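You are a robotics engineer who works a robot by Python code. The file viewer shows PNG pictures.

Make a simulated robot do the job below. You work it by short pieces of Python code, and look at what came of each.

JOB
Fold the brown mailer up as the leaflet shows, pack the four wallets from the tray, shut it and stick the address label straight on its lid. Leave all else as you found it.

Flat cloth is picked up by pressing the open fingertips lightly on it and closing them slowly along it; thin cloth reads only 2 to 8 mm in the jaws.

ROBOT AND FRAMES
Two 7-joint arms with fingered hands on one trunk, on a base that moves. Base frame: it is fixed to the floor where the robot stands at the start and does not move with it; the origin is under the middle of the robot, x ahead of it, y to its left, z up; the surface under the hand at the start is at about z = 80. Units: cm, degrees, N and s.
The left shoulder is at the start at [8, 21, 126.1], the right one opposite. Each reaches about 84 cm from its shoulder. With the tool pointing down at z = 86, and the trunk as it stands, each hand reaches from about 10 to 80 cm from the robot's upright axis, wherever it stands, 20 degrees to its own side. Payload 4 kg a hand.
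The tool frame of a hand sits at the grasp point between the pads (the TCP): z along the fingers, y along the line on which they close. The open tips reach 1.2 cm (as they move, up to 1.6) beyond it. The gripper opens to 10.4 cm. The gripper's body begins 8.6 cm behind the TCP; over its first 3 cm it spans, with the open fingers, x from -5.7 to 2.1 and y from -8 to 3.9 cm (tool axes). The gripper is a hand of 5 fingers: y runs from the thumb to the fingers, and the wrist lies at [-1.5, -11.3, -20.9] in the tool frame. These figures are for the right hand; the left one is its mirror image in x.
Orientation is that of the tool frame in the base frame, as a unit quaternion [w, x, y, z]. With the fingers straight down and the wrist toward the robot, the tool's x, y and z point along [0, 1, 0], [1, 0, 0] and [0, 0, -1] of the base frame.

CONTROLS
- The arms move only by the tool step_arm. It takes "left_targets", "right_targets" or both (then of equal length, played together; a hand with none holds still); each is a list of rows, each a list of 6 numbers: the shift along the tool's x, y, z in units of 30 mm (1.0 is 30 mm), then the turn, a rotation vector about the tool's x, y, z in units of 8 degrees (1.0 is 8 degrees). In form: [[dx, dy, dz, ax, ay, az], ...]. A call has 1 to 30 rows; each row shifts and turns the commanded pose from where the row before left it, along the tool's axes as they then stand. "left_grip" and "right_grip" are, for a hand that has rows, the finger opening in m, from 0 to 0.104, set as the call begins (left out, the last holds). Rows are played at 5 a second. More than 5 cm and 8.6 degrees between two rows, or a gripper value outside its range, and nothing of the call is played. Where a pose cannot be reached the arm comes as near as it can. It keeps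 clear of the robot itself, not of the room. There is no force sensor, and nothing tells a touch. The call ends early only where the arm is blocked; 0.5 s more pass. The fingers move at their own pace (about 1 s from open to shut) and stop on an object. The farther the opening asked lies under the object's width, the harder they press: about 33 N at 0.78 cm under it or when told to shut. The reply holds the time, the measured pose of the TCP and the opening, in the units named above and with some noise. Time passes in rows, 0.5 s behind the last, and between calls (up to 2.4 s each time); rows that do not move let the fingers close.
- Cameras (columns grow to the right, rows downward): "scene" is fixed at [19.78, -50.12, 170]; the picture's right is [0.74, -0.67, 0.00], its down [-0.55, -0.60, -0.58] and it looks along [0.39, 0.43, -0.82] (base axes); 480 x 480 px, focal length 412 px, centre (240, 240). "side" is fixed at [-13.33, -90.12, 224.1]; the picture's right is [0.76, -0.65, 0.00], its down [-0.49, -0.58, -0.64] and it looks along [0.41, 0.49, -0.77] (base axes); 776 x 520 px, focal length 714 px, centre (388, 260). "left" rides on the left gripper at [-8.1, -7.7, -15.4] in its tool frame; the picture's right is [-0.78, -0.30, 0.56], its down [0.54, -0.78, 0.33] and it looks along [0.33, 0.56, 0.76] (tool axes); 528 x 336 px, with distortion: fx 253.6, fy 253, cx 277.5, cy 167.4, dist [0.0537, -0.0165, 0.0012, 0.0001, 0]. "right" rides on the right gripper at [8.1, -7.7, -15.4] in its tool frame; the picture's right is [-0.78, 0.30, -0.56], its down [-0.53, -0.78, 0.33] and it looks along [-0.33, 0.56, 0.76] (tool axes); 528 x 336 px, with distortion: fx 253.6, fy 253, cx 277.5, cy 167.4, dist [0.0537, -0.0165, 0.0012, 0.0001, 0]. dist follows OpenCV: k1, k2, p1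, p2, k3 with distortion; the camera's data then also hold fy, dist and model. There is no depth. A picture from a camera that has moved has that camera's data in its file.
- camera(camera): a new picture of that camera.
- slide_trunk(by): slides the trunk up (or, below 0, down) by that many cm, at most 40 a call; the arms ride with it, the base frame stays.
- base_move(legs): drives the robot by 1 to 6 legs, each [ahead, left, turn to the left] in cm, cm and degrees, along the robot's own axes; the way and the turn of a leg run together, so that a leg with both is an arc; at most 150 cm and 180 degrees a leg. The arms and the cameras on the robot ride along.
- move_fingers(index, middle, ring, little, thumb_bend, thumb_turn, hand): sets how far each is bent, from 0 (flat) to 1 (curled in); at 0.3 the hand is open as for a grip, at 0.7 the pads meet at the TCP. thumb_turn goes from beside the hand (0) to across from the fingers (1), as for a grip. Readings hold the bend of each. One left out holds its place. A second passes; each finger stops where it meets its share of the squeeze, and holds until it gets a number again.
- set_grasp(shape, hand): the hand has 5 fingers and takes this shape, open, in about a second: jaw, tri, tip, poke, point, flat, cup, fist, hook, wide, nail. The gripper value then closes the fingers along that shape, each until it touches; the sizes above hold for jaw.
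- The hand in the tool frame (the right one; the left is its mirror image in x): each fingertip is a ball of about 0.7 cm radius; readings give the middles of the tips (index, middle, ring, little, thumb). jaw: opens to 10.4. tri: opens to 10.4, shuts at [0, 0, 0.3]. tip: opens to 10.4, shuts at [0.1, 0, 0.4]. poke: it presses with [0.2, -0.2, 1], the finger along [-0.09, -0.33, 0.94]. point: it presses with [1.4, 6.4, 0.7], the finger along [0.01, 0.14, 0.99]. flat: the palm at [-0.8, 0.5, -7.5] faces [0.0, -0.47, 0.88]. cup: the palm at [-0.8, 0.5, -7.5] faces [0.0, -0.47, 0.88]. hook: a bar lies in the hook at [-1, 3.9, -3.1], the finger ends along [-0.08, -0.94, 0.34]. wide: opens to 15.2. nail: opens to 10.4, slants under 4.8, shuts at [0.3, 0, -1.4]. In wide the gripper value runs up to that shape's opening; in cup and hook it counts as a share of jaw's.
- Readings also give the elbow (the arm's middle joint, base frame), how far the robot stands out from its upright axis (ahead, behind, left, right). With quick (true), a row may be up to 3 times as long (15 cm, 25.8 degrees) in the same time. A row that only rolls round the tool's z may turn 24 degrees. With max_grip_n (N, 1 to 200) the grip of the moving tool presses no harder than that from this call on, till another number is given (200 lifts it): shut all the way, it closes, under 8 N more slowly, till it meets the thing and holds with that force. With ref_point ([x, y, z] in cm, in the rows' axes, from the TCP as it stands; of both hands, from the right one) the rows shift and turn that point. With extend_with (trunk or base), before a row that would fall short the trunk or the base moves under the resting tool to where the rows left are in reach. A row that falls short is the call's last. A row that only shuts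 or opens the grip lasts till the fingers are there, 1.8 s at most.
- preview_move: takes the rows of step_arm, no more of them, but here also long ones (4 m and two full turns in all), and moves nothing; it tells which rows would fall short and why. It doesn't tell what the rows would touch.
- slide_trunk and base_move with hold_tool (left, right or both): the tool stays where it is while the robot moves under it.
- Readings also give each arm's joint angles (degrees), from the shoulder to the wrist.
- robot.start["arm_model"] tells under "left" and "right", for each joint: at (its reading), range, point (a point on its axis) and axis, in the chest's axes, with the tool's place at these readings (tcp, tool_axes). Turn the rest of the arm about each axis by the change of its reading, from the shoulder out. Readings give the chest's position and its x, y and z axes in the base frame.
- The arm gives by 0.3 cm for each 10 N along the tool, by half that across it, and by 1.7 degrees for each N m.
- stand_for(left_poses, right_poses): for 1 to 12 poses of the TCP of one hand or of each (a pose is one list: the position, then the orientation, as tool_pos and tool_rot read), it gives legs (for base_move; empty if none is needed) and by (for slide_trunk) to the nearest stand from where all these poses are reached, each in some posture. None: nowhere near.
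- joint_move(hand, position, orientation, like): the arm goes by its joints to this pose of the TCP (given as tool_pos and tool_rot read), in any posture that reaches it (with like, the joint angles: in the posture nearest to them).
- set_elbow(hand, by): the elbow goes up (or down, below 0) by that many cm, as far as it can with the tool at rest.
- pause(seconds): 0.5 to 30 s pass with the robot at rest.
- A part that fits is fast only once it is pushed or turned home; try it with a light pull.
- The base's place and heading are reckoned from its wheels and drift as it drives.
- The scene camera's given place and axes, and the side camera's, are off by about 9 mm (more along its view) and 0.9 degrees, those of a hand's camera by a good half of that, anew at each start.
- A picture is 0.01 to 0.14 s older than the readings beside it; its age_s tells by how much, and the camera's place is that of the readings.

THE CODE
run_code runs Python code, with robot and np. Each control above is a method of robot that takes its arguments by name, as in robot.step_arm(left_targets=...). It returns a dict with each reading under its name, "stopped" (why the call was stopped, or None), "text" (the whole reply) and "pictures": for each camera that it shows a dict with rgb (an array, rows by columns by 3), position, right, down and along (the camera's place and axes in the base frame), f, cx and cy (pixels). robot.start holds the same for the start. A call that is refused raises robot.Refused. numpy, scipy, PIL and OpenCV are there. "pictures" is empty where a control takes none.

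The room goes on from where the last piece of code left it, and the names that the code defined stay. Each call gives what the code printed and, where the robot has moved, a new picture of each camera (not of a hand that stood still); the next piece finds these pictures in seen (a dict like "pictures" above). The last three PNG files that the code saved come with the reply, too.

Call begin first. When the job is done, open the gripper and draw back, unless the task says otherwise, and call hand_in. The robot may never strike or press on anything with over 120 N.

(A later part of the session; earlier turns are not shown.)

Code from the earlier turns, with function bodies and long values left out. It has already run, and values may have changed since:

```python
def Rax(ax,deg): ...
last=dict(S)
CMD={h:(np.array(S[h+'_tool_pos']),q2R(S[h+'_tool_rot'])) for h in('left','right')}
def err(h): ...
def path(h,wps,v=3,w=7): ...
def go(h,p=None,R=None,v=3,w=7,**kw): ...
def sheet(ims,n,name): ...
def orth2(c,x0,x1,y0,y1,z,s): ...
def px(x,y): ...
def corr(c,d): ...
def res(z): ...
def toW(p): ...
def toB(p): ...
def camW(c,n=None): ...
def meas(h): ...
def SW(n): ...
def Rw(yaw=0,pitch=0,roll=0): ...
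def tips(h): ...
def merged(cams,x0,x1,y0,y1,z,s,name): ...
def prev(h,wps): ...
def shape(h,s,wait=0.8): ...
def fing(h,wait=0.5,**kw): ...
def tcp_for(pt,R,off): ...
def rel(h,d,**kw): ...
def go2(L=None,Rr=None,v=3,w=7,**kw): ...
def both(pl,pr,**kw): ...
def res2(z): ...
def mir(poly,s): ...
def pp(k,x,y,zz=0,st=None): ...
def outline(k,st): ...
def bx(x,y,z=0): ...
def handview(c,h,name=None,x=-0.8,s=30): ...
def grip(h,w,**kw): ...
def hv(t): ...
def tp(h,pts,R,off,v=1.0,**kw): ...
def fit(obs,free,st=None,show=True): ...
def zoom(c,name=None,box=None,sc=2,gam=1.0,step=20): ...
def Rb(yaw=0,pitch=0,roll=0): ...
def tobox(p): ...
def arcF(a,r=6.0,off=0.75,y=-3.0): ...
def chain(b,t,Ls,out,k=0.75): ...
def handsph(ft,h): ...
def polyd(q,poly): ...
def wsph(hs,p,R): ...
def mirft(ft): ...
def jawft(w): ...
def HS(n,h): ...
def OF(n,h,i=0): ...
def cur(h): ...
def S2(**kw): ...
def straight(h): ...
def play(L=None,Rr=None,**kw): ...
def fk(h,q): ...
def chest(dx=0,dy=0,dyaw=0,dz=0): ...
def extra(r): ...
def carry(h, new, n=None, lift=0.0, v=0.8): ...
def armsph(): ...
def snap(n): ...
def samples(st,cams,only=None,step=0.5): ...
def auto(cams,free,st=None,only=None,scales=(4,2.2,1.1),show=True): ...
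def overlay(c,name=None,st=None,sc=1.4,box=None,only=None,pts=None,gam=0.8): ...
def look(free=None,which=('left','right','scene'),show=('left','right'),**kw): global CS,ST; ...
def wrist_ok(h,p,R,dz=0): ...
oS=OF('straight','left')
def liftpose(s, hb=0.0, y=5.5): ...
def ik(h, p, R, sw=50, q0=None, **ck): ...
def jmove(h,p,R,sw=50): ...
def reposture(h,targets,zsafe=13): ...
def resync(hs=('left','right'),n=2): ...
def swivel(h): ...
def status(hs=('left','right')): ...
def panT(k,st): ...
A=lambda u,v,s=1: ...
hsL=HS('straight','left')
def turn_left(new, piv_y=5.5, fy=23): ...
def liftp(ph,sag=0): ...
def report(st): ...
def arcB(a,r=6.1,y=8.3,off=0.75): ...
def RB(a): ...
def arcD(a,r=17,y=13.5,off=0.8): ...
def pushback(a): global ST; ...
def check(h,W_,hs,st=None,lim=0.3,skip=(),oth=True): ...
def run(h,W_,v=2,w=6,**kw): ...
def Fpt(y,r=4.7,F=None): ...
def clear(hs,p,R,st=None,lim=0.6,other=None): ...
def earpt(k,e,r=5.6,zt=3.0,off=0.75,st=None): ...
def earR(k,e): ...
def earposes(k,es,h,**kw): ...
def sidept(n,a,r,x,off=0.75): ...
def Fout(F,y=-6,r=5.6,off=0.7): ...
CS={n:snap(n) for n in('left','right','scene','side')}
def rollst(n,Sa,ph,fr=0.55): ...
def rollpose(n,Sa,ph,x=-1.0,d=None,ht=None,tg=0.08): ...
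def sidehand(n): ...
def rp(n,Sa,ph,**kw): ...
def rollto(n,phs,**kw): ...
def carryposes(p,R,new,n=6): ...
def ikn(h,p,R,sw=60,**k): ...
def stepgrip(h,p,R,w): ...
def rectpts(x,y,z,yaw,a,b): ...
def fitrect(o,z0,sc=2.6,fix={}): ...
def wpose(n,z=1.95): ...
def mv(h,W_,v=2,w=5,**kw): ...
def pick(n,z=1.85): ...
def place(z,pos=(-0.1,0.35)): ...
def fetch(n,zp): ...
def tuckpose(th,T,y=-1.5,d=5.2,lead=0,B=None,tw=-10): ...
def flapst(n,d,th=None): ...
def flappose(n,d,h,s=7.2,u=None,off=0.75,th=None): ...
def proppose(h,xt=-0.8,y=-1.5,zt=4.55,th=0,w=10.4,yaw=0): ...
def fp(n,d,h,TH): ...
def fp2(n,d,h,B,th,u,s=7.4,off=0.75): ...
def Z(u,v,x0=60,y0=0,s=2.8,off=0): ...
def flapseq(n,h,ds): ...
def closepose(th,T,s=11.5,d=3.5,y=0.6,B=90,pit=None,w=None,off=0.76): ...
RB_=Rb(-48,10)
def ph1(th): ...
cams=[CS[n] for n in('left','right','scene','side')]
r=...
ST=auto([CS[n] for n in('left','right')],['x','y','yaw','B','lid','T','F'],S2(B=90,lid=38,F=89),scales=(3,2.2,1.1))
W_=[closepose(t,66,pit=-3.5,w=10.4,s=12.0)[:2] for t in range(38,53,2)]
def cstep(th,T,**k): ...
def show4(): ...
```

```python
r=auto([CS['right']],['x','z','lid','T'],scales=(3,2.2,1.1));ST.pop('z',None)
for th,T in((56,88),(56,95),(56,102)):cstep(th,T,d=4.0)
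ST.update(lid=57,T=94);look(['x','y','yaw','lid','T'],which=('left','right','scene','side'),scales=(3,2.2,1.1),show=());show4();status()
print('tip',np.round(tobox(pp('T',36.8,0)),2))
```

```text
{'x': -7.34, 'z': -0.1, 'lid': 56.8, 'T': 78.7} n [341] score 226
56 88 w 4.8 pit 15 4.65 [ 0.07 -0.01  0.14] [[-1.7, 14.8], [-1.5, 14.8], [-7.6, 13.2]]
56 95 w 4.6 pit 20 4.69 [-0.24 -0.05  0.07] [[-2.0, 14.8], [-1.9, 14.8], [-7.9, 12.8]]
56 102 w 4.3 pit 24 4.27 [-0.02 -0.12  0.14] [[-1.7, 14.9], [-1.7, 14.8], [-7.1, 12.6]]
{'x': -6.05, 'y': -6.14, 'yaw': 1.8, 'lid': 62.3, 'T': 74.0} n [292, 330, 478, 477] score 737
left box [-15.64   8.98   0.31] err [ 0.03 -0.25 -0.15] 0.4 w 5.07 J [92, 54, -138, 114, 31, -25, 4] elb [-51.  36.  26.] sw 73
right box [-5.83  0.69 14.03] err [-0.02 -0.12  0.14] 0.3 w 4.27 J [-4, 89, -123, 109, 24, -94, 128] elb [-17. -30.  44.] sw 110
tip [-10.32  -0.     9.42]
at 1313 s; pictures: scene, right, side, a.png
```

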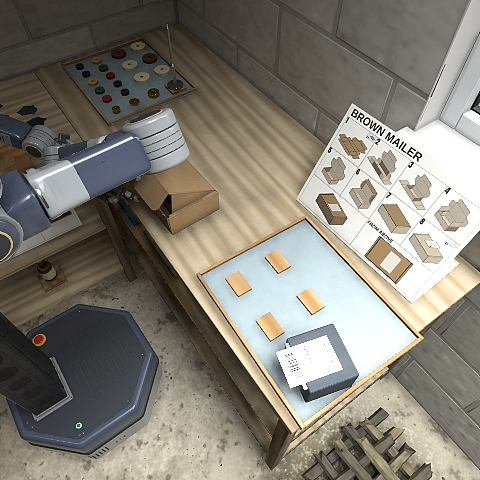

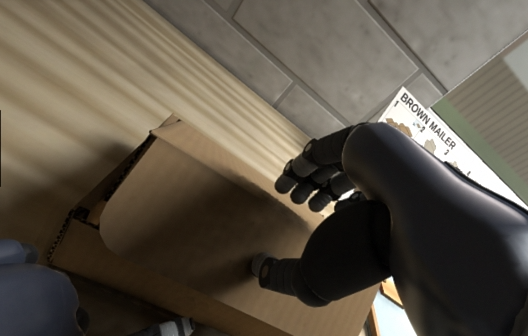

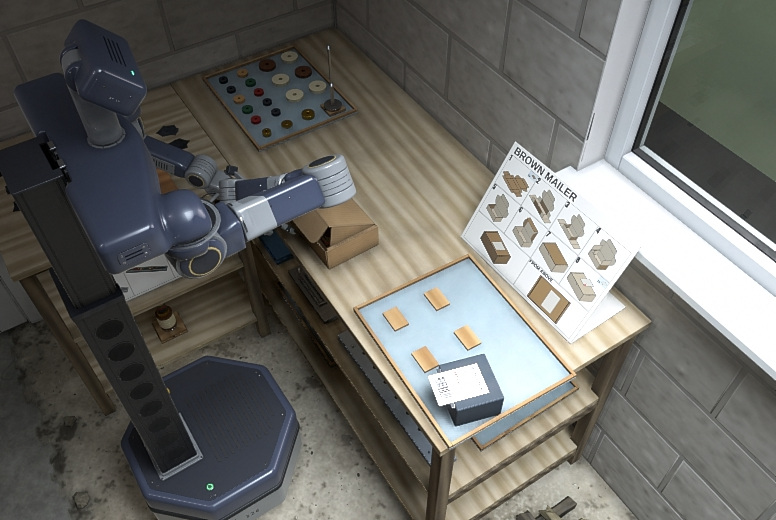

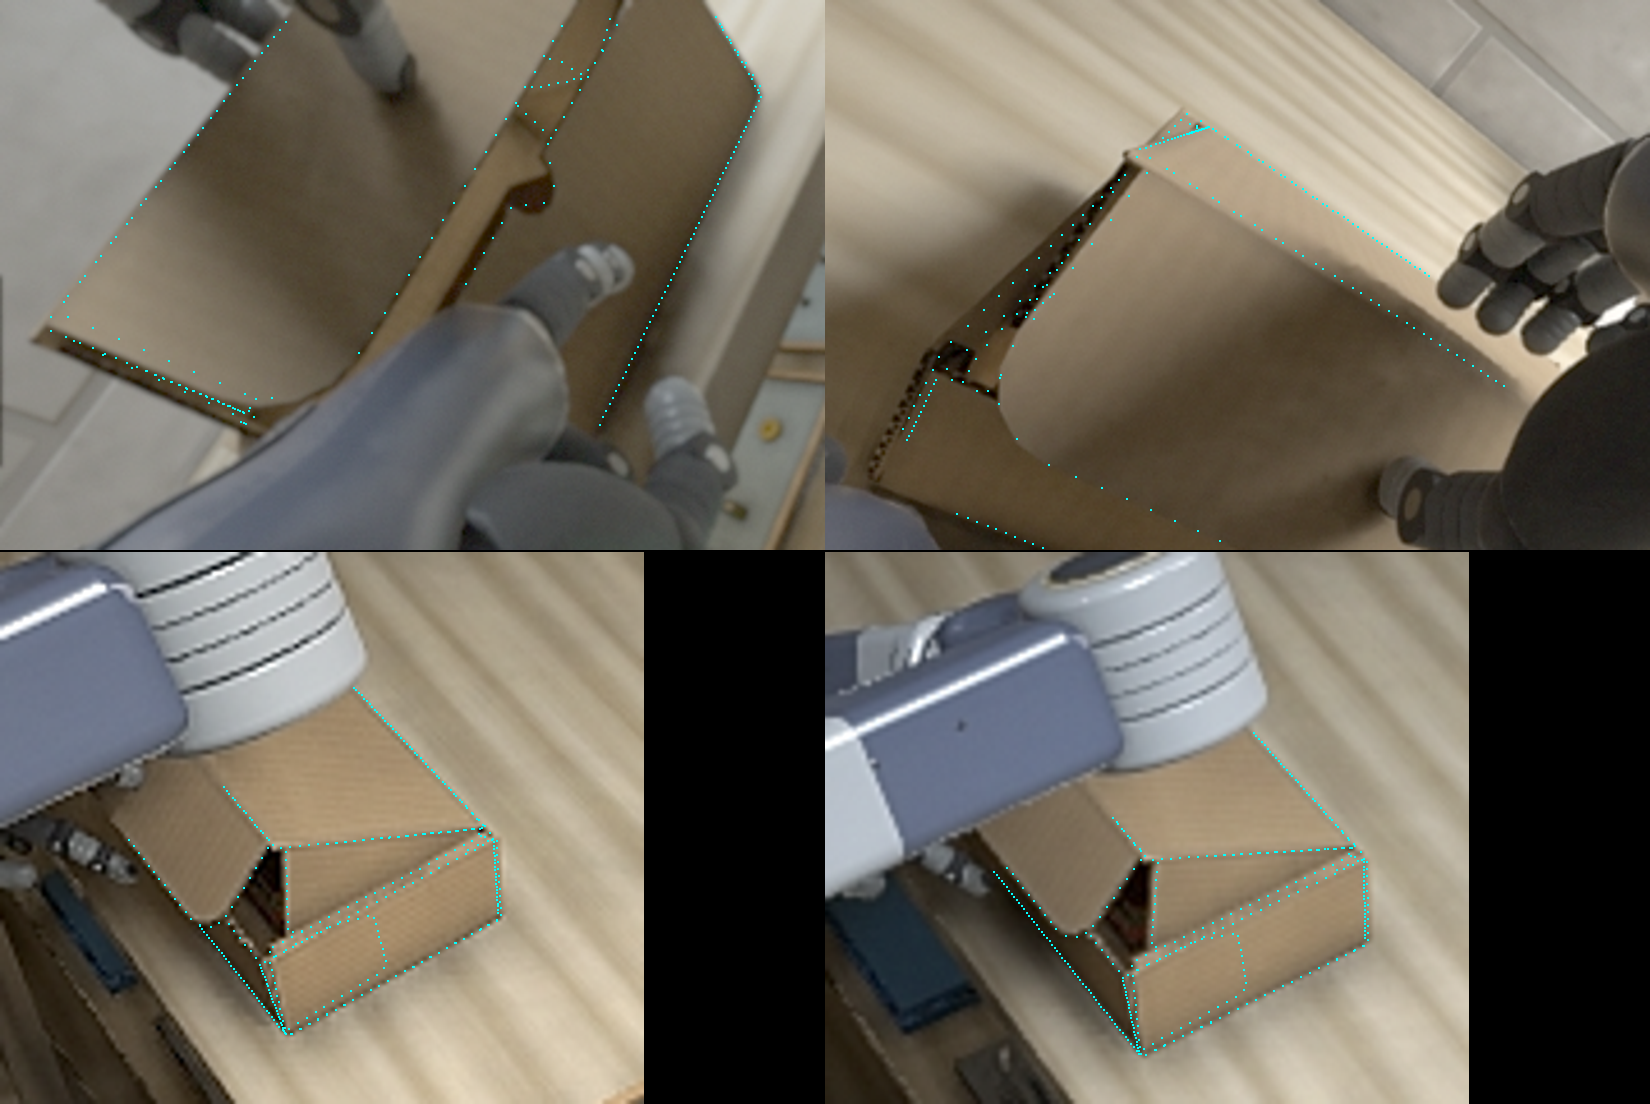

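```python
Rk,t=panT('T',ST);print('thumb in tuck frame',np.round((tips('right')[4]-t)@Rk-[29.95,0,0],2))
Rk,t=panT('lid',ST);print('fingers in lid frame',np.round((tips('right')[:3]-t)@Rk-[15,0,0],2).tolist())
hs8L=HS(jawft(8),'left')
for yw in(-86,-90,-94):
    R=Rb(yw,0);ft=np.array(jawft(8))*[-1,1,1];p=bx(9.0,1.0,5.0);q=tobox(p+ft@R.T);p=p+Rax('z',ST['yaw'])@[8.5-q[:,0].min(),0,0]
    print(yw,np.round(tobox(p+ft@R.T),1).tolist(),clear(hs8L,p,R,ST,0.6,other=cur('right')),ikn('left',p,R,70))
```

```text
thumb in tuck frame [ 3.19  0.63 -0.82]
fingers in lid frame [[12.89, 1.34, -1.63], [12.86, -0.36, -1.56], [13.14, -1.95, -1.86]]
-86 [[8.6, -3.7, 4.6], [10.3, -3.6, 4.6], [11.9, -3.5, 5.0], [13.4, -3.4, 6.8], [8.5, 5.7, 4.7]] ['B:th2 -0.3', 'lid:th2 -0.3'] ([17, 65, -78, 44, 100, -64, -70], 0.0, [-23.0, 21.0, 30.0])
-90 [[8.5, -3.7, 4.6], [10.2, -3.7, 4.6], [11.8, -3.7, 5.0], [13.3, -3.7, 6.8], [9.1, 5.7, 4.7]] ['B:ind2 -0.1', 'lid:ind2 -0.1'] ([15, 66, -77, 40, 102, -67, -76], 0.0, [-22.0, 20.0, 31.0])
-94 [[8.5, -3.6, 4.6], [10.2, -3.8, 4.6], [11.8, -3.9, 5.0], [13.3, -4.0, 6.8], [9.7, 5.7, 4.7]] ['B:ind2 -0.1', 'lid:ind2 -0.1'] ([12, 67, -76, 34, 103, -70, -82], 0.0, [-22.0, 19.0, 31.0])
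at 1313 s; pictures: none, as the robot has not moved
```

```python
RK=Rb(-88,0);pK=bx(9.35,1.0,5.0)
W_=[(tcp_for(bx(-13,9,8),RB_,oS),RB_),(bx(-8,27,14),Rb(-60,0))]
assert check('left',W_,hsL)==0
run('left',W_,2,5);shape('left','jaw');grip('left',8.0);robot.pause(seconds=0.5)
W_=[(bx(9,16,14),Rb(-80,0)),(bx(11,3,12),RK),(bx(11,1,5),RK)]
assert check('left',W_,hs8L)==0
run('left',W_,2,5);robot.pause(seconds=0.5);resync(['left'])
look(['x','y','yaw','B','lid','T'],which=('left','right','scene','side'),scales=(2.2,1.1),show=('left','scene'));status();print(np.round(tobox(tips('left')),2).tolist())
```

```text
left hand would fall short: row 2 (row 2: the arm would meet the robot's body; short by 7.4 cm and 7.0 degrees; another posture of the arm reaches the last pose; with extend_with the robot looks for a place from which the rows are in reach)
Traceback (most recent call last):
  File "code186", line 4, in <module>
    assert check('left',W_,hsL)==0
           ^^^^^^^^^^^^^^^^^^^^^^^
AssertionError
at 1313 s; pictures: scene, side
```

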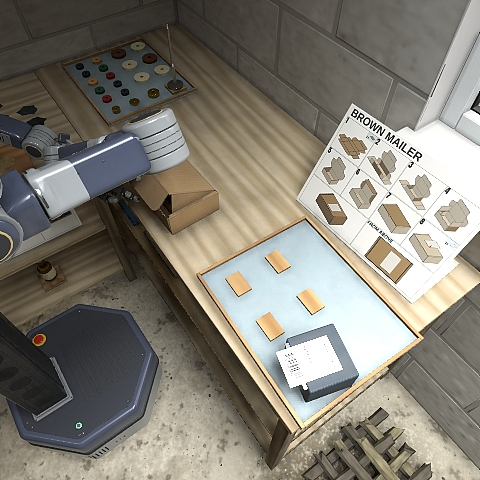

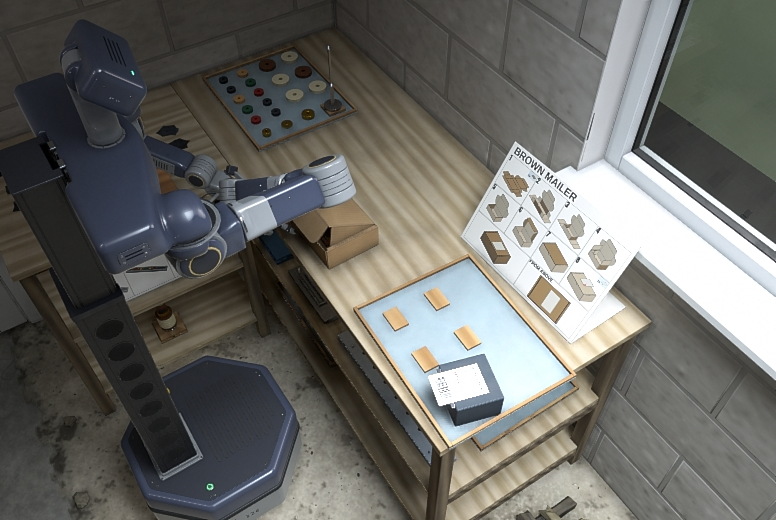

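```python
cands=[[(tcp_for(bx(-11.5,8,6),RB_,oS),RB_),(tcp_for(bx(-9,17,8),Rb(-55,5),oS),Rb(-55,5)),(bx(-2,27,10),Rb(-68,0))],
[(tcp_for(bx(-11.5,8,6),Rb(-48,0),oS),Rb(-48,0)),(tcp_for(bx(-10,16,7),Rb(-50,-5),oS),Rb(-50,-5)),(bx(-2,26,9),Rb(-65,-5))],
[(tcp_for(bx(-11.5,14,6),RB_,oS),RB_),(tcp_for(bx(-2,17,7),Rb(-62,5),oS),Rb(-62,5)),(bx(0,27,10),Rb(-70,0))]]
for W_ in cands:print(check('left',W_,hsL))
```

```text
0
0
0
at 1313 s; pictures: scene, side
```

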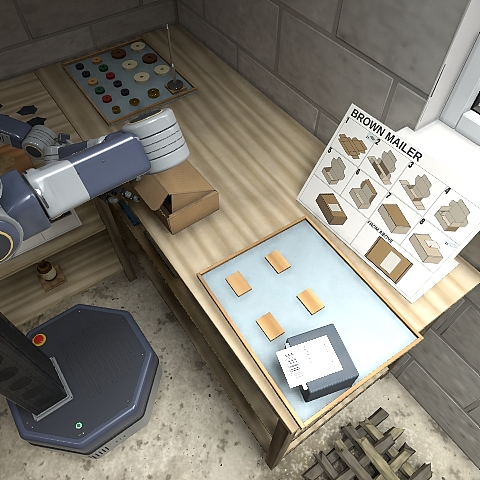

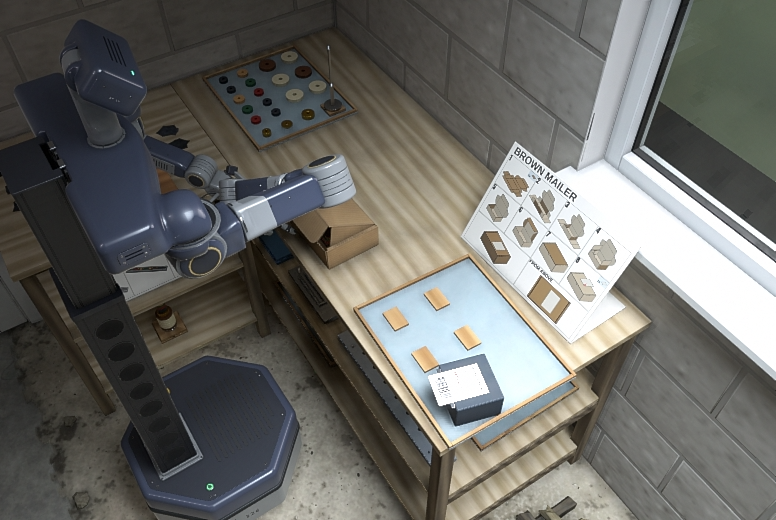

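```python
run('left',cands[0],2,5);shape('left','jaw');grip('left',8.0);robot.pause(seconds=0.5)
W_=[(bx(9,18,12),Rb(-80,0)),(bx(11,3,11),RK),(bx(11,1,5),RK)]
assert check('left',W_,hs8L)==0
run('left',W_,2,5);robot.pause(seconds=0.5);resync(['left'])
look(['x','y','yaw','B','lid','T'],which=('left','right','scene','side'),scales=(2.2,1.1),show=('left','scene'));status();print(np.round(tobox(tips('left')),2).tolist())
```

```text
{'x': -5.84, 'y': -6.0, 'yaw': 1.8, 'B': 90.0, 'lid': 62.3, 'T': 74.8} n [100, 379, 477, 479] score 656
left box [10.91  0.67  4.98] err [0. 0. 0.] 0.0 w 8.12 J [12, 74, -97, 34, 124, -60, -80] elb [-21.  19.  35.] sw 92
right box [-6.15  0.48 14.05] err [-0.12 -0.21  0.16] 0.3 w 4.25 J [-4, 89, -123, 109, 24, -94, 128] elb [-17. -31.  44.] sw 110
[[10.52, -4.08, 4.57], [12.22, -3.91, 4.57], [13.89, -3.96, 5.09], [15.45, -4.03, 6.5], [10.67, 5.45, 4.6]]
at 1328 s; pictures: scene, left, side, a.png
```

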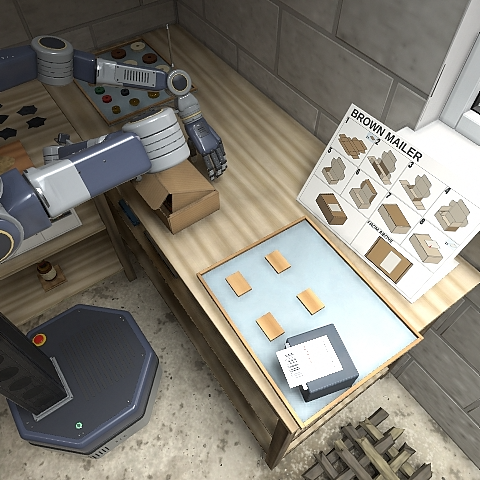

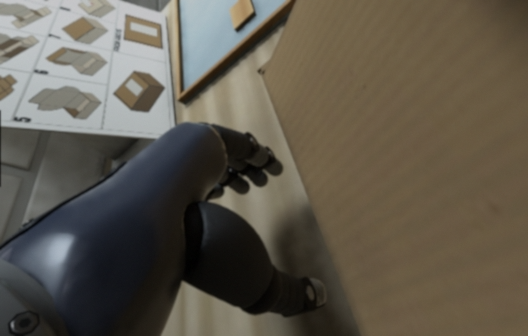

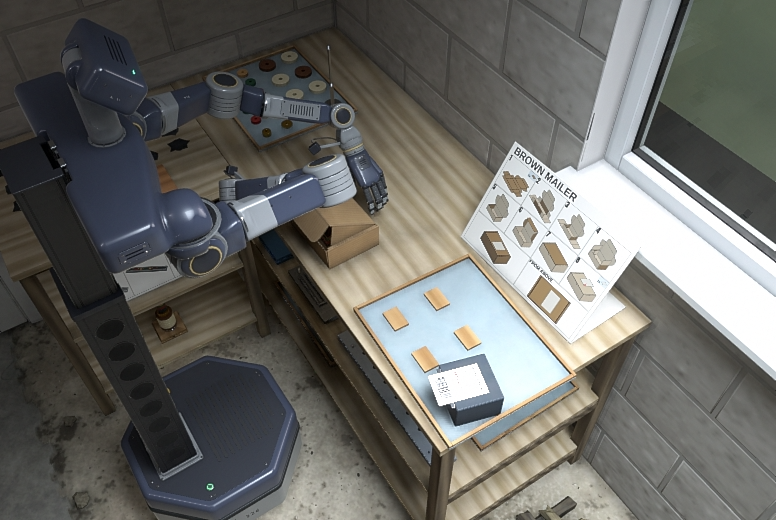

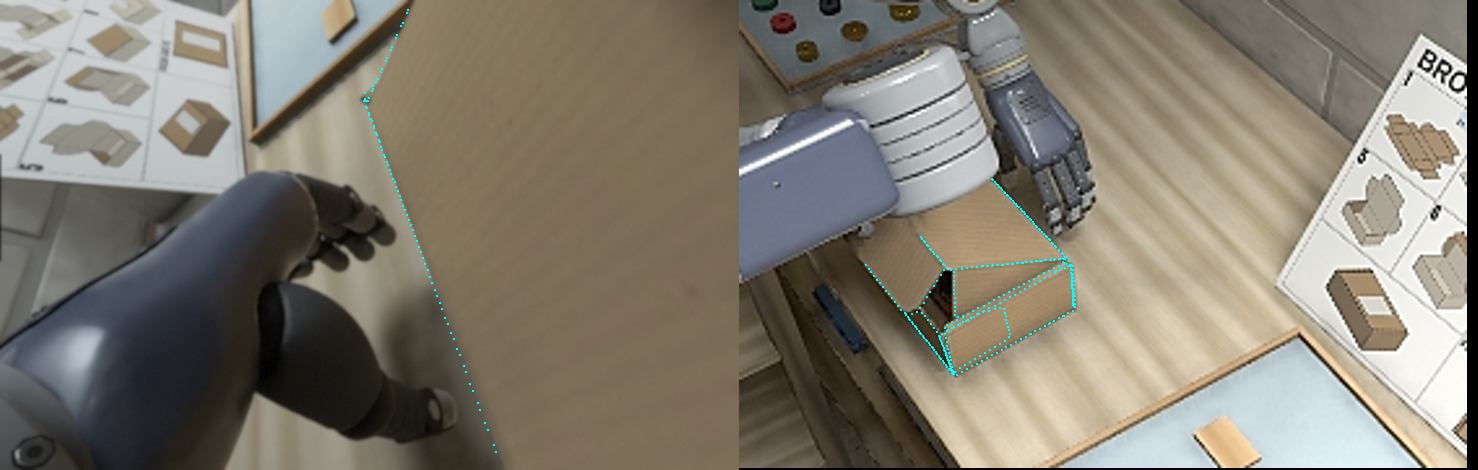

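```python
go('left',bx(9.05,0.8,5.0),RK,v=0.5);print(np.round(tobox(tips('left'))[[0,4]],2).tolist(),err('left'))
Rk,t=panT('T',ST);q0=(tips('right')[4]-t)@Rk;print(q0-[29.95,0,0])
RT=CMD['right'][1];thumb0=pp('T',*q0);pT0=CMD['right'][0].copy()
def thumbto(seq,q=None):
    W_=[(pT0+pp('T',*(q0 if q is None else q),S2(lid=a,T=b))-thumb0,RT) for a,b in seq]
    mv('right',W_,0.25,3);print(seq[-1],err('right'),np.round(tobox(tips('right'))[[0,1,4]][:,[0,2]],1).tolist())
thumbto([(61.5,79),(60.5,84),(59.5,89),(58.5,94)])
ST.update(lid=59,T=90);look(['x','y','yaw','B','lid','T'],which=('left','right','scene','side'),scales=(3,2.2,1.1),show=())
def show3(): sheet([overlay(CS['right'],box=(10,80,340,336),sc=2.5,gam=0.6),overlay(CS['scene'],box=(120,130,250,250),sc=5.2),overlay(CS['side'],box=(270,170,400,280),sc=5.2)],2,'a.png')
show3();print('tip',np.round(tobox(pp('T',36.8,0)),2))
```

```text
[[8.52, -4.06, 4.79], [8.82, 5.46, 4.87]] (array([-0.06, -0.13,  0.23]), 0.5)
[ 3.46869334  0.36606019 -1.16214211]
(58.5, 94) (array([-0.25, -0.13,  0.03]), 0.4) [[-2.4, 14.8], [-2.4, 14.8], [-7.9, 12.5]]
{'x': -5.73, 'y': -5.8, 'yaw': 1.4, 'B': 90.3, 'lid': 60.3, 'T': 86.5} n [92, 392, 499, 465] score 674
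tip [-9.13 -0.    9.04]
at 1331 s; pictures: scene, right, left, side, a.png
```

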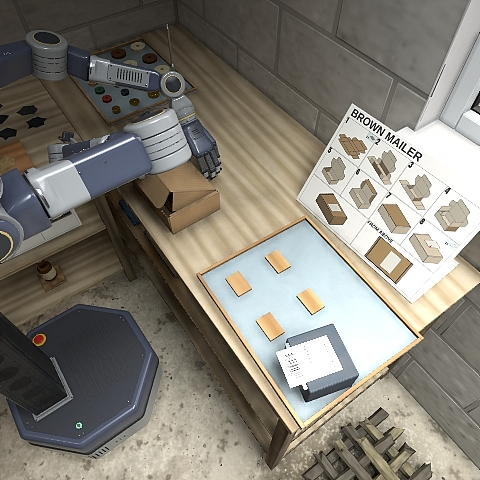

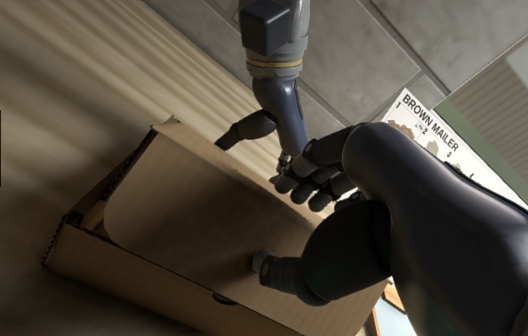

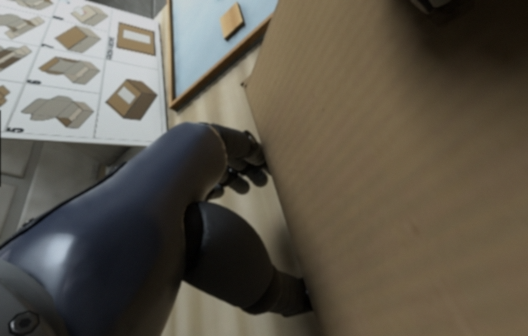

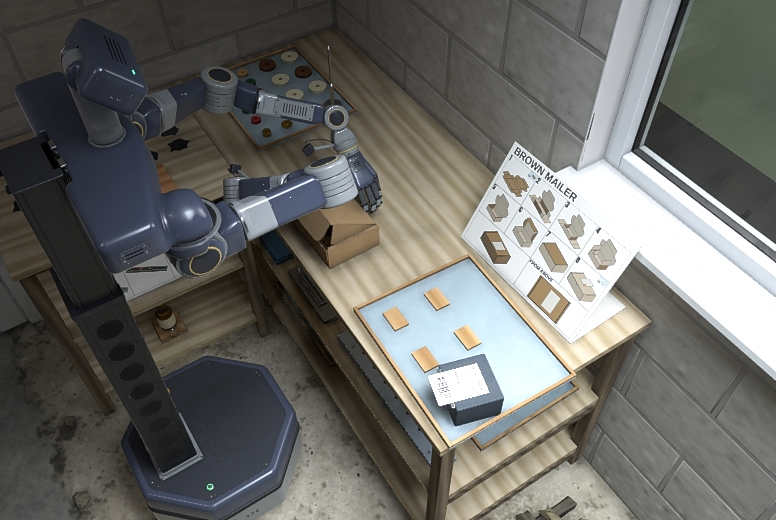

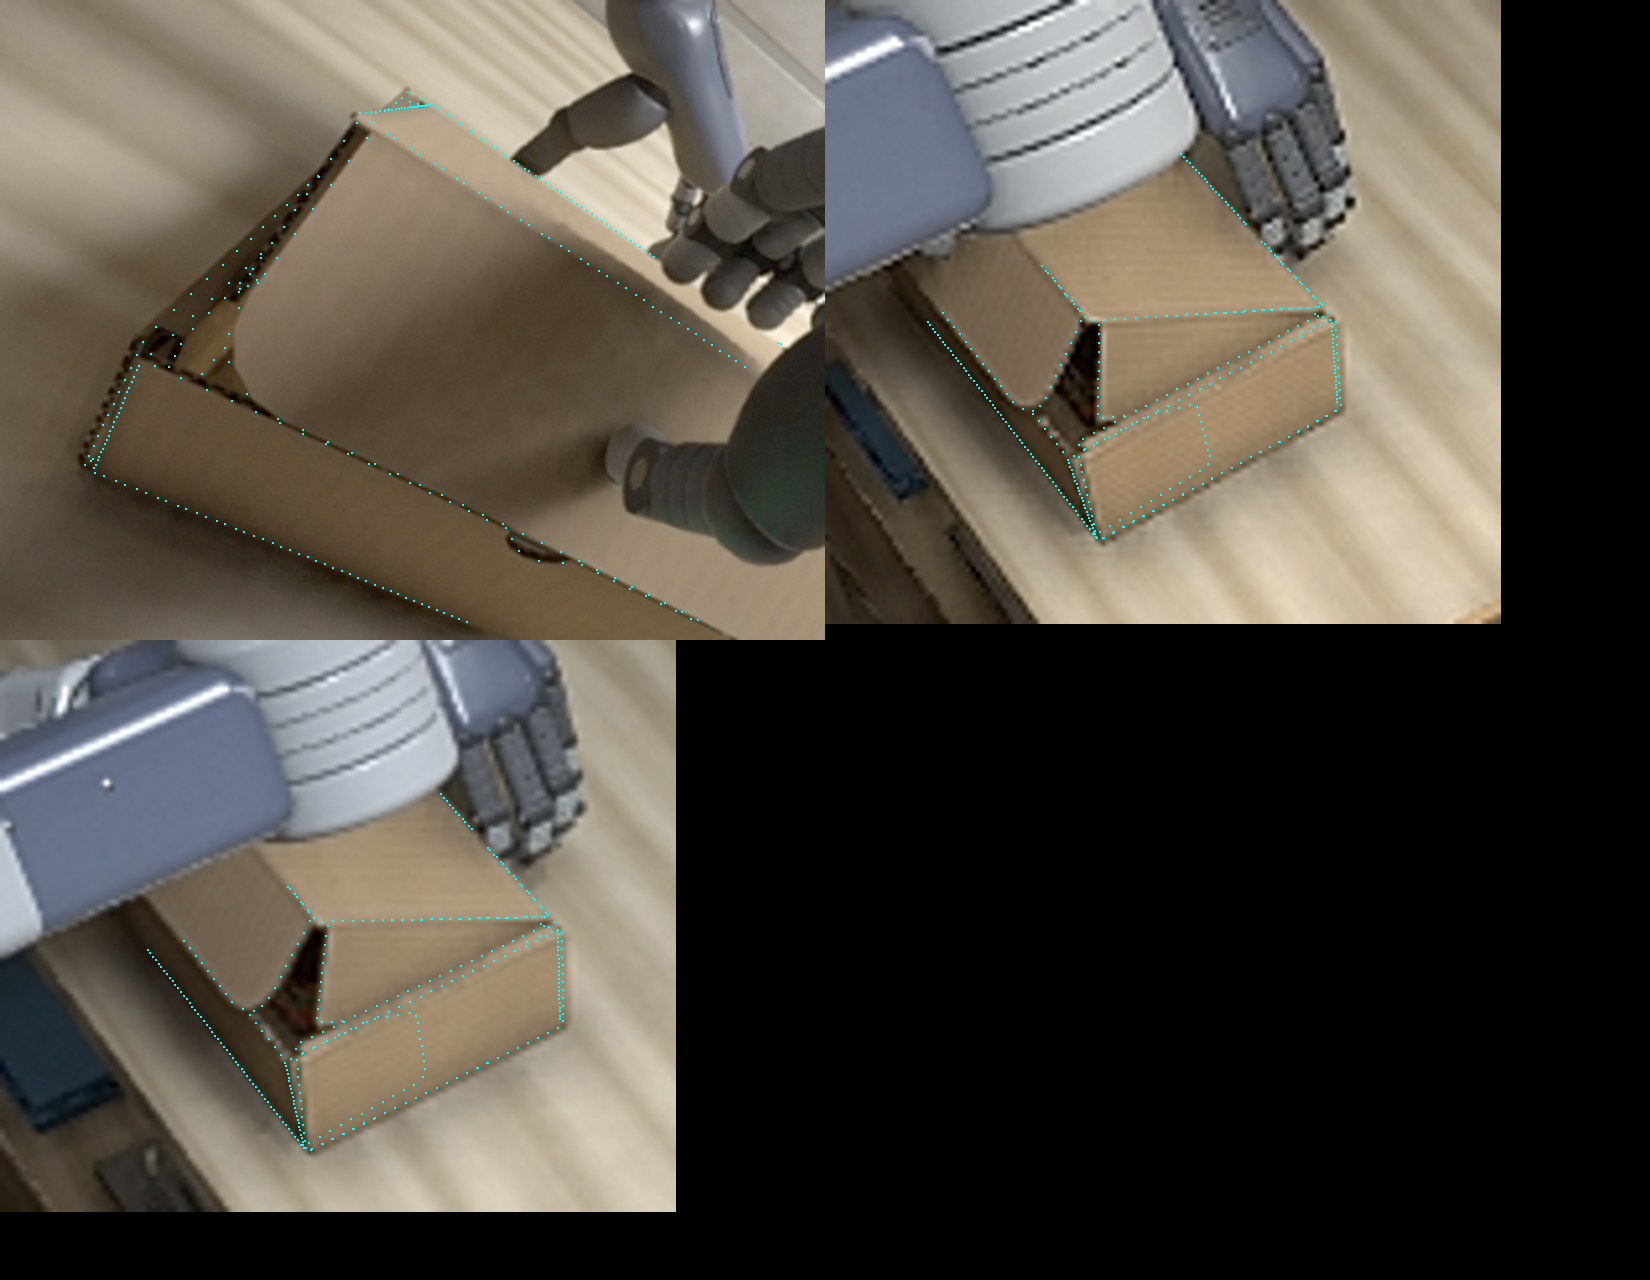

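```python
def anchor():
    global q0,thumb0,pT0,RT
    Rk,t=panT('T',ST);q0=(tips('right')[4]-t)@Rk;RT=CMD['right'][1];thumb0=pp('T',*q0);pT0=CMD['right'][0].copy();print('q',np.round(q0-[29.95,0,0],2))
anchor()
thumbto([(59.5,91),(58.8,96),(58.3,101),(58,106)])
ST.update(lid=58.5,T=101);look(['x','y','yaw','B','lid','T'],which=('left','right','scene','side'),scales=(3,2.2,1.1),show=())
show3();print('tip',np.round(tobox(pp('T',36.8,0)),2),'wall top',np.round(tobox(pp('F',-14.95,3)),2));status()
```

```text
q [ 3.29  0.27 -0.95]
(58, 106) (array([-0.32, -0.16, -0.12]), 0.4) [[-1.5, 14.5], [-1.5, 14.4], [-6.9, 12.4]]
{'x': -5.59, 'y': -5.72, 'yaw': 0.9, 'B': 90.3, 'lid': 58.5, 'T': 103.2} n [94, 394, 509, 473] score 672
tip [-7.3   0.    8.67] wall top [-8.24  3.    7.37]
left box [8.89 0.69 5.  ] err [0.1  0.03 0.  ] 0.3 w 8.06 J [16, 74, -100, 42, 124, -57, -76] elb [-21.  21.  35.] sw 94
right box [-4.45  0.19 13.7 ] err [-0.32 -0.16 -0.12] 0.4 w 4.22 J [-2, 89, -123, 106, 24, -90, 126] elb [-17. -31.  44.] sw 111
at 1333 s; pictures: scene, right, side, a.png
```

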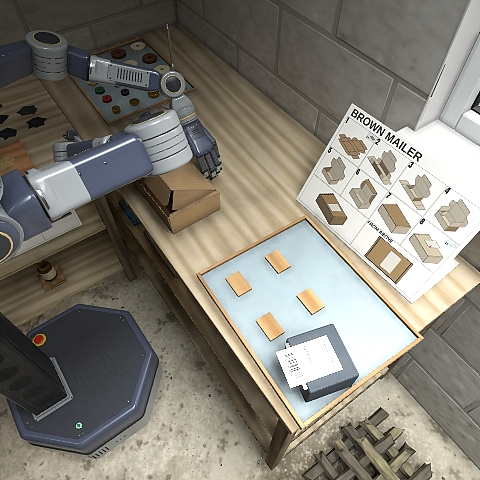

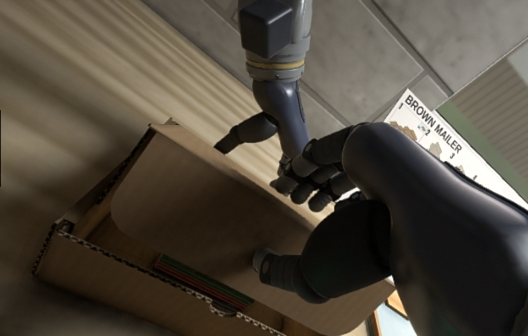

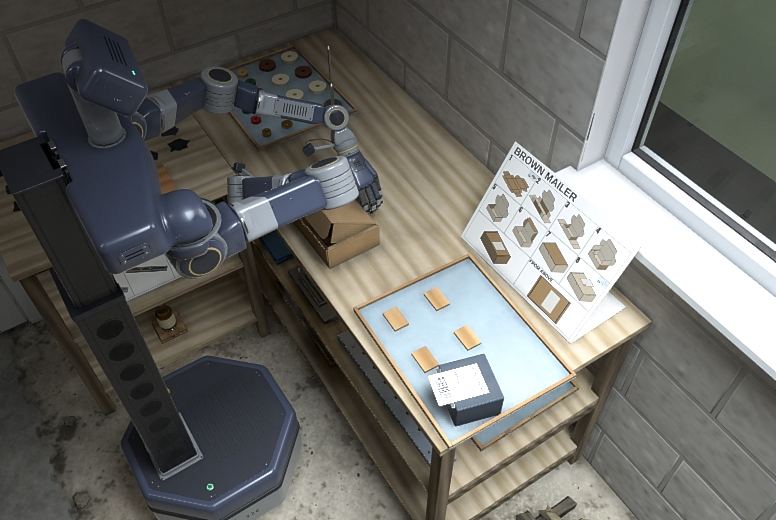

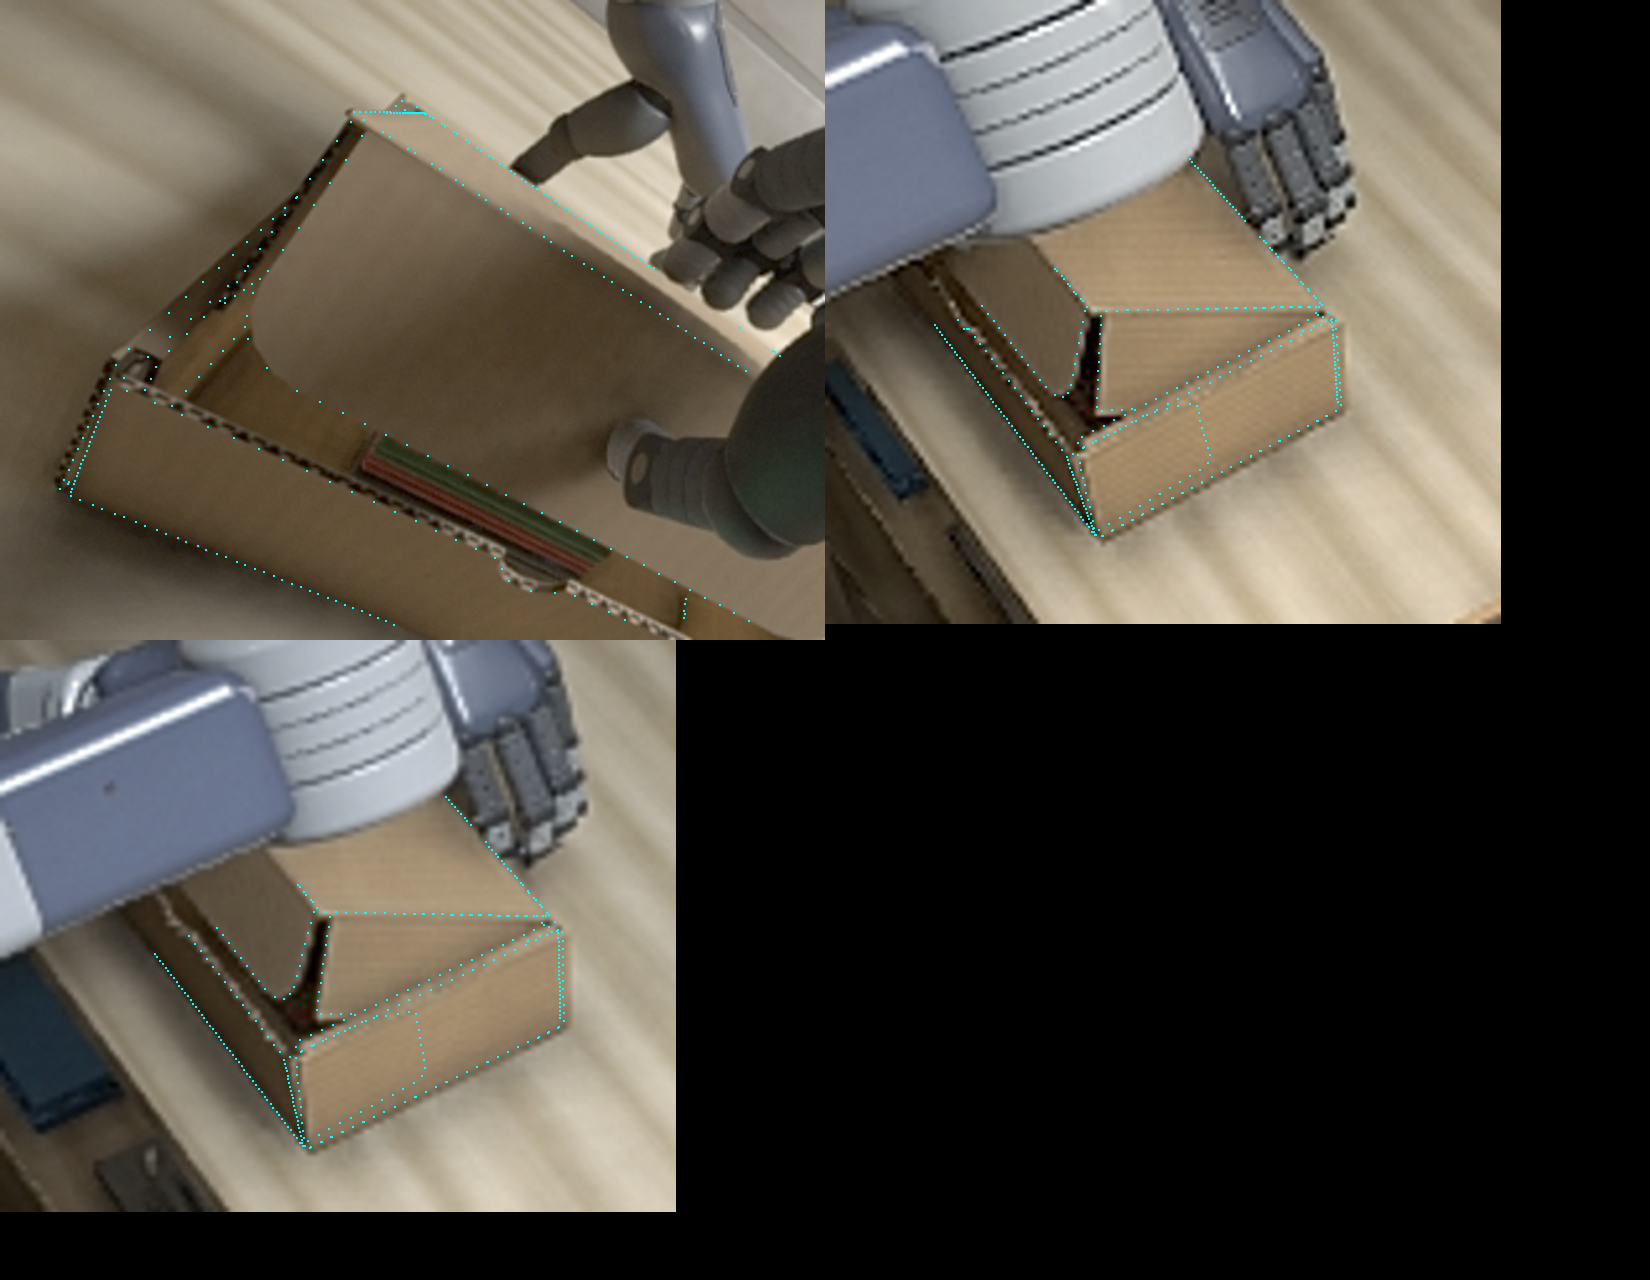

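```python
anchor()
thT=np.array(last['right_fingertips'][4]);R0_=RT.copy();dev=pT0+R0_@thT-thumb0
def thumbto2(seq):
    W_=[]
    for a,b,dp in seq:
        R=Rax('z',ST['yaw'])@Rax('y',-dp)@Rax('z',-ST['yaw'])@R0_
        W_.append((pp('T',*q0,S2(lid=a,T=b))+dev-R@thT,R))
    mv('right',W_,0.3,3);print(seq[-1],err('right'),np.round(tobox(tips('right'))[[0,1,4]][:,[0,2]],1).tolist())
thumbto2([(60,104,0),(62,104.5,0),(64,104.5,1),(66,104.5,2),(68,104,3)])
ST.update(lid=67,T=104);look(['x','y','yaw','B','lid','T'],which=('left','right','scene','side'),scales=(3,2.2,1.1),show=())
show3();print('tip',np.round(tobox(pp('T',36.8,0)),2));status()
Rk,t=panT('lid',ST);print('fingers in lid frame',np.round((tips('right')[:3]-t)@Rk-[15,0,0],2).tolist())
```

```text
q [ 3.27  0.07 -0.9 ]
(68, 104, 3) (array([-0.2 , -0.14,  0.03]), 0.3) [[-2.2, 12.4], [-2.2, 12.4], [-7.5, 10.0]]
{'x': -5.62, 'y': -5.85, 'yaw': 1.1, 'B': 90.3, 'lid': 68.8, 'T': 105.7} n [99, 411, 517, 481] score 678
tip [-6.97 -0.    5.95]
left box [8.92 0.79 5.28] err [0.1  0.03 0.28] 0.4 w 7.96 J [16, 75, -100, 42, 124, -57, -76] elb [-21.  21.  36.] sw 94
right box [-4.93  0.36 11.48] err [-0.2  -0.14  0.03] 0.3 w 4.22 J [-5, 85, -127, 104, 18, -93, 131] elb [-17. -30.  41.] sw 111
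fingers in lid frame [[10.91, 1.04, -1.19], [10.87, -0.66, -1.13], [11.11, -2.26, -1.45]]
at 1336 s; pictures: scene, right, side, a.png
```

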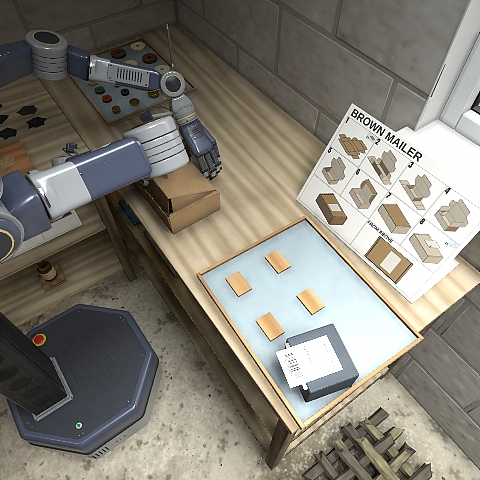

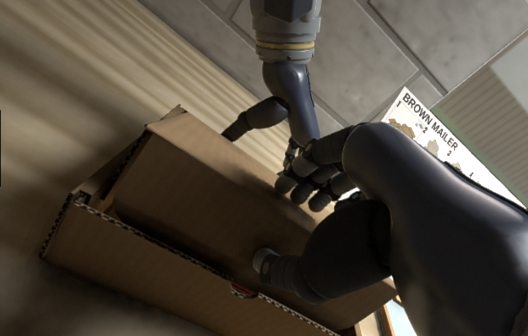

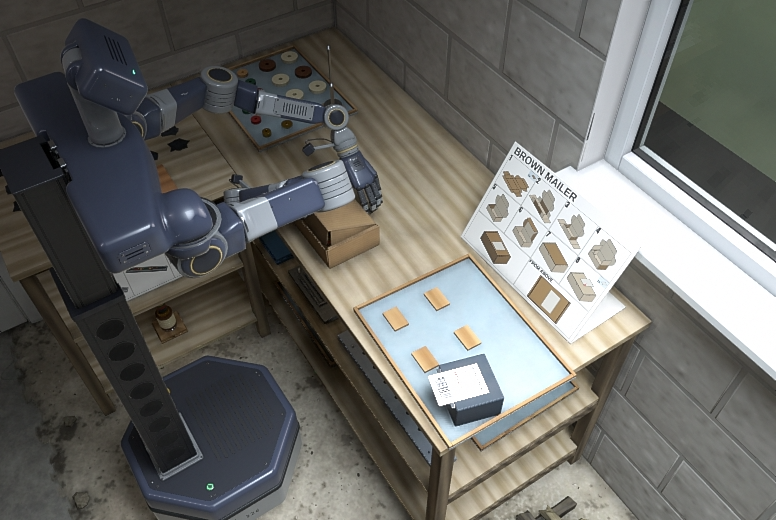

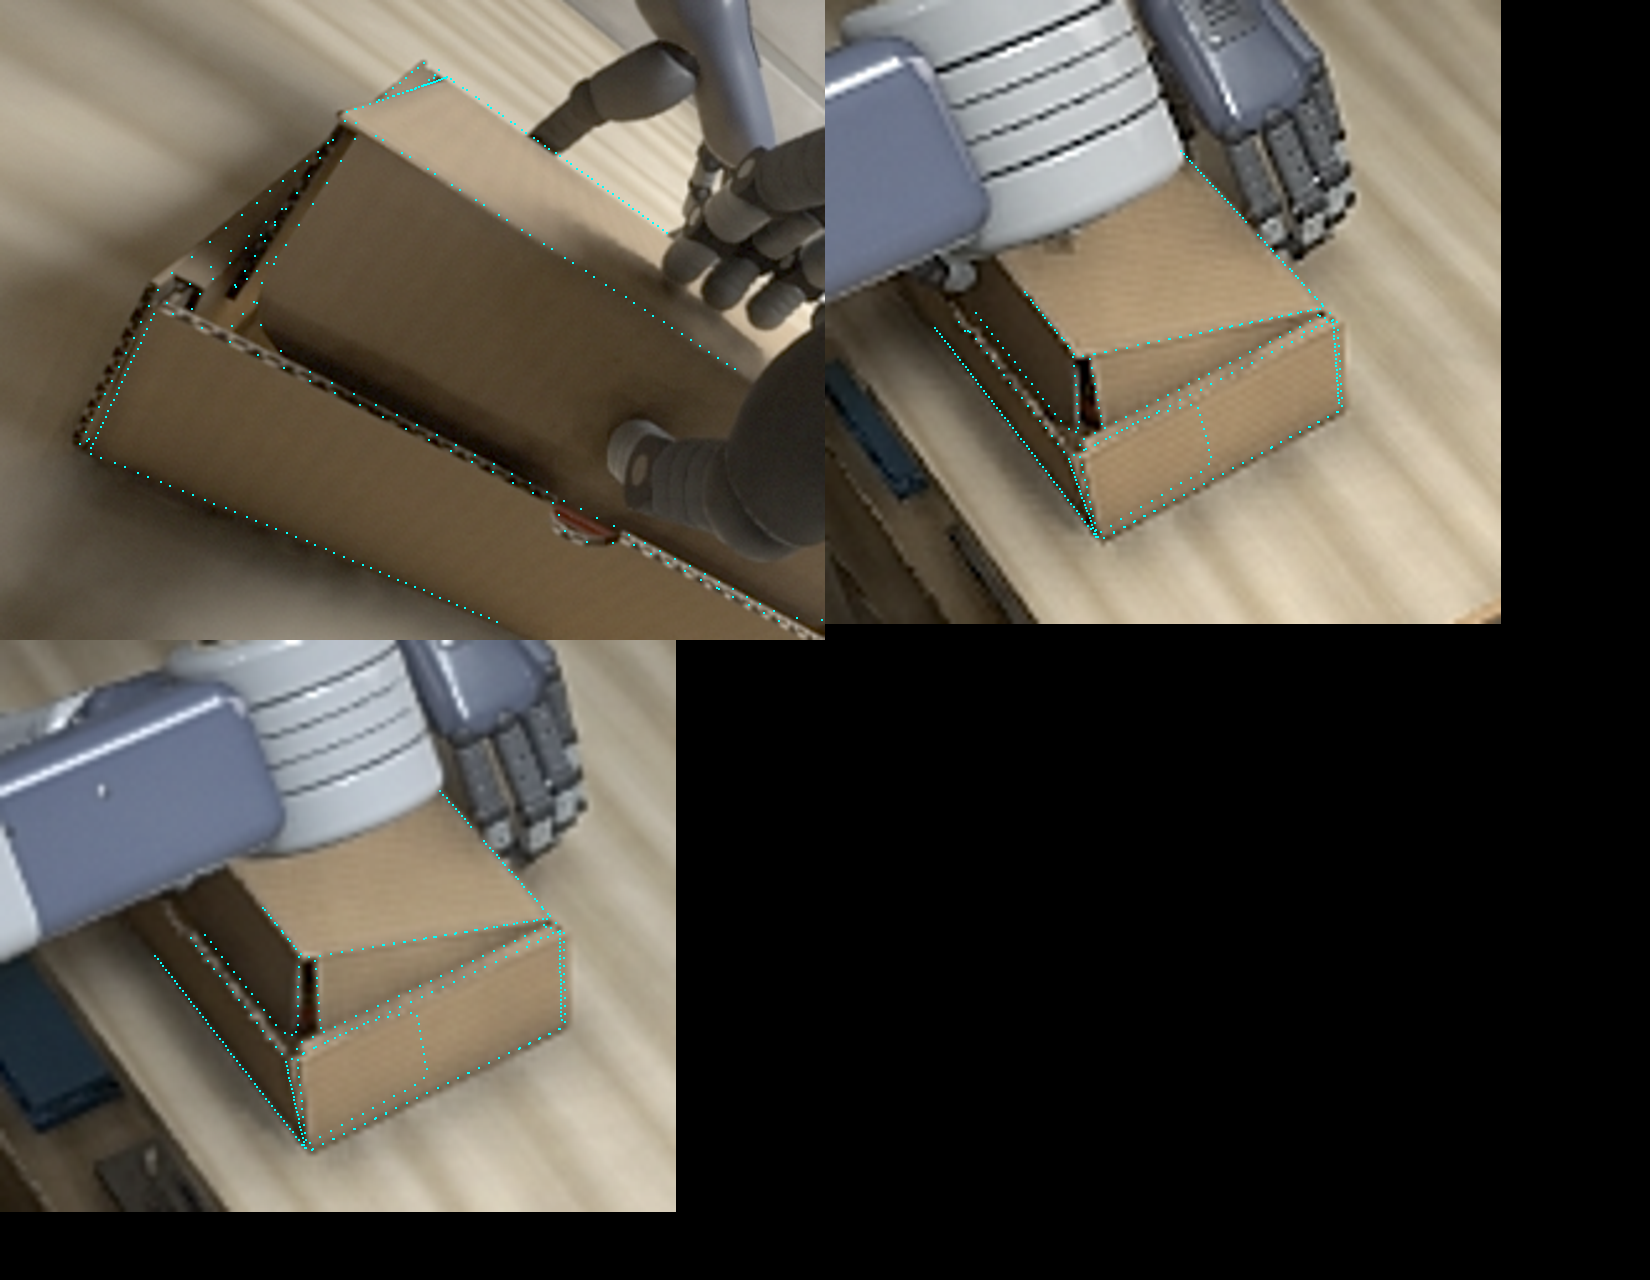

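```python
def lidpose(th,pit,s=11.2,y=0.4): return closepose(th,95,s=s,pit=pit,w=4.25,y=y,off=0.85)[:2]
W_=[lidpose(69.5,26,s=10.9),lidpose(71,22,s=11),lidpose(73,16),lidpose(76,10),lidpose(79,5),lidpose(82,1)]
mv('right',W_,0.3,2.5);print(err('right'),np.round(tobox(tips('right'))[[0,1,4]][:,[0,2]],1).tolist())
ST.update(lid=82,T=95);look(['x','y','yaw','F','lid'],which=('left','right','scene','side'),scales=(3,2.2,1.1),show=())
show3();status()
```

```text
(array([-0.02, -0.27, -0.11]), 0.4) [[-3.4, 9.8], [-3.4, 9.7], [-9.1, 9.8]]
{'x': -6.07, 'y': -5.82, 'yaw': 1.0, 'F': 85.2, 'lid': 82.6} n [122, 471, 425, 413] score 713
left box [9.23 0.63 5.09] err [-0.04 -0.1   0.09] 0.5 w 7.97 J [16, 74, -100, 43, 124, -57, -76] elb [-21.  21.  36.] sw 94
right box [-5.74  0.07 10.08] err [-0.02 -0.27 -0.11] 0.4 w 4.27 J [4, 88, -115, 100, 44, -76, 112] elb [-17. -34.  43.] sw 105
at 1339 s; pictures: scene, right, side, a.png
```

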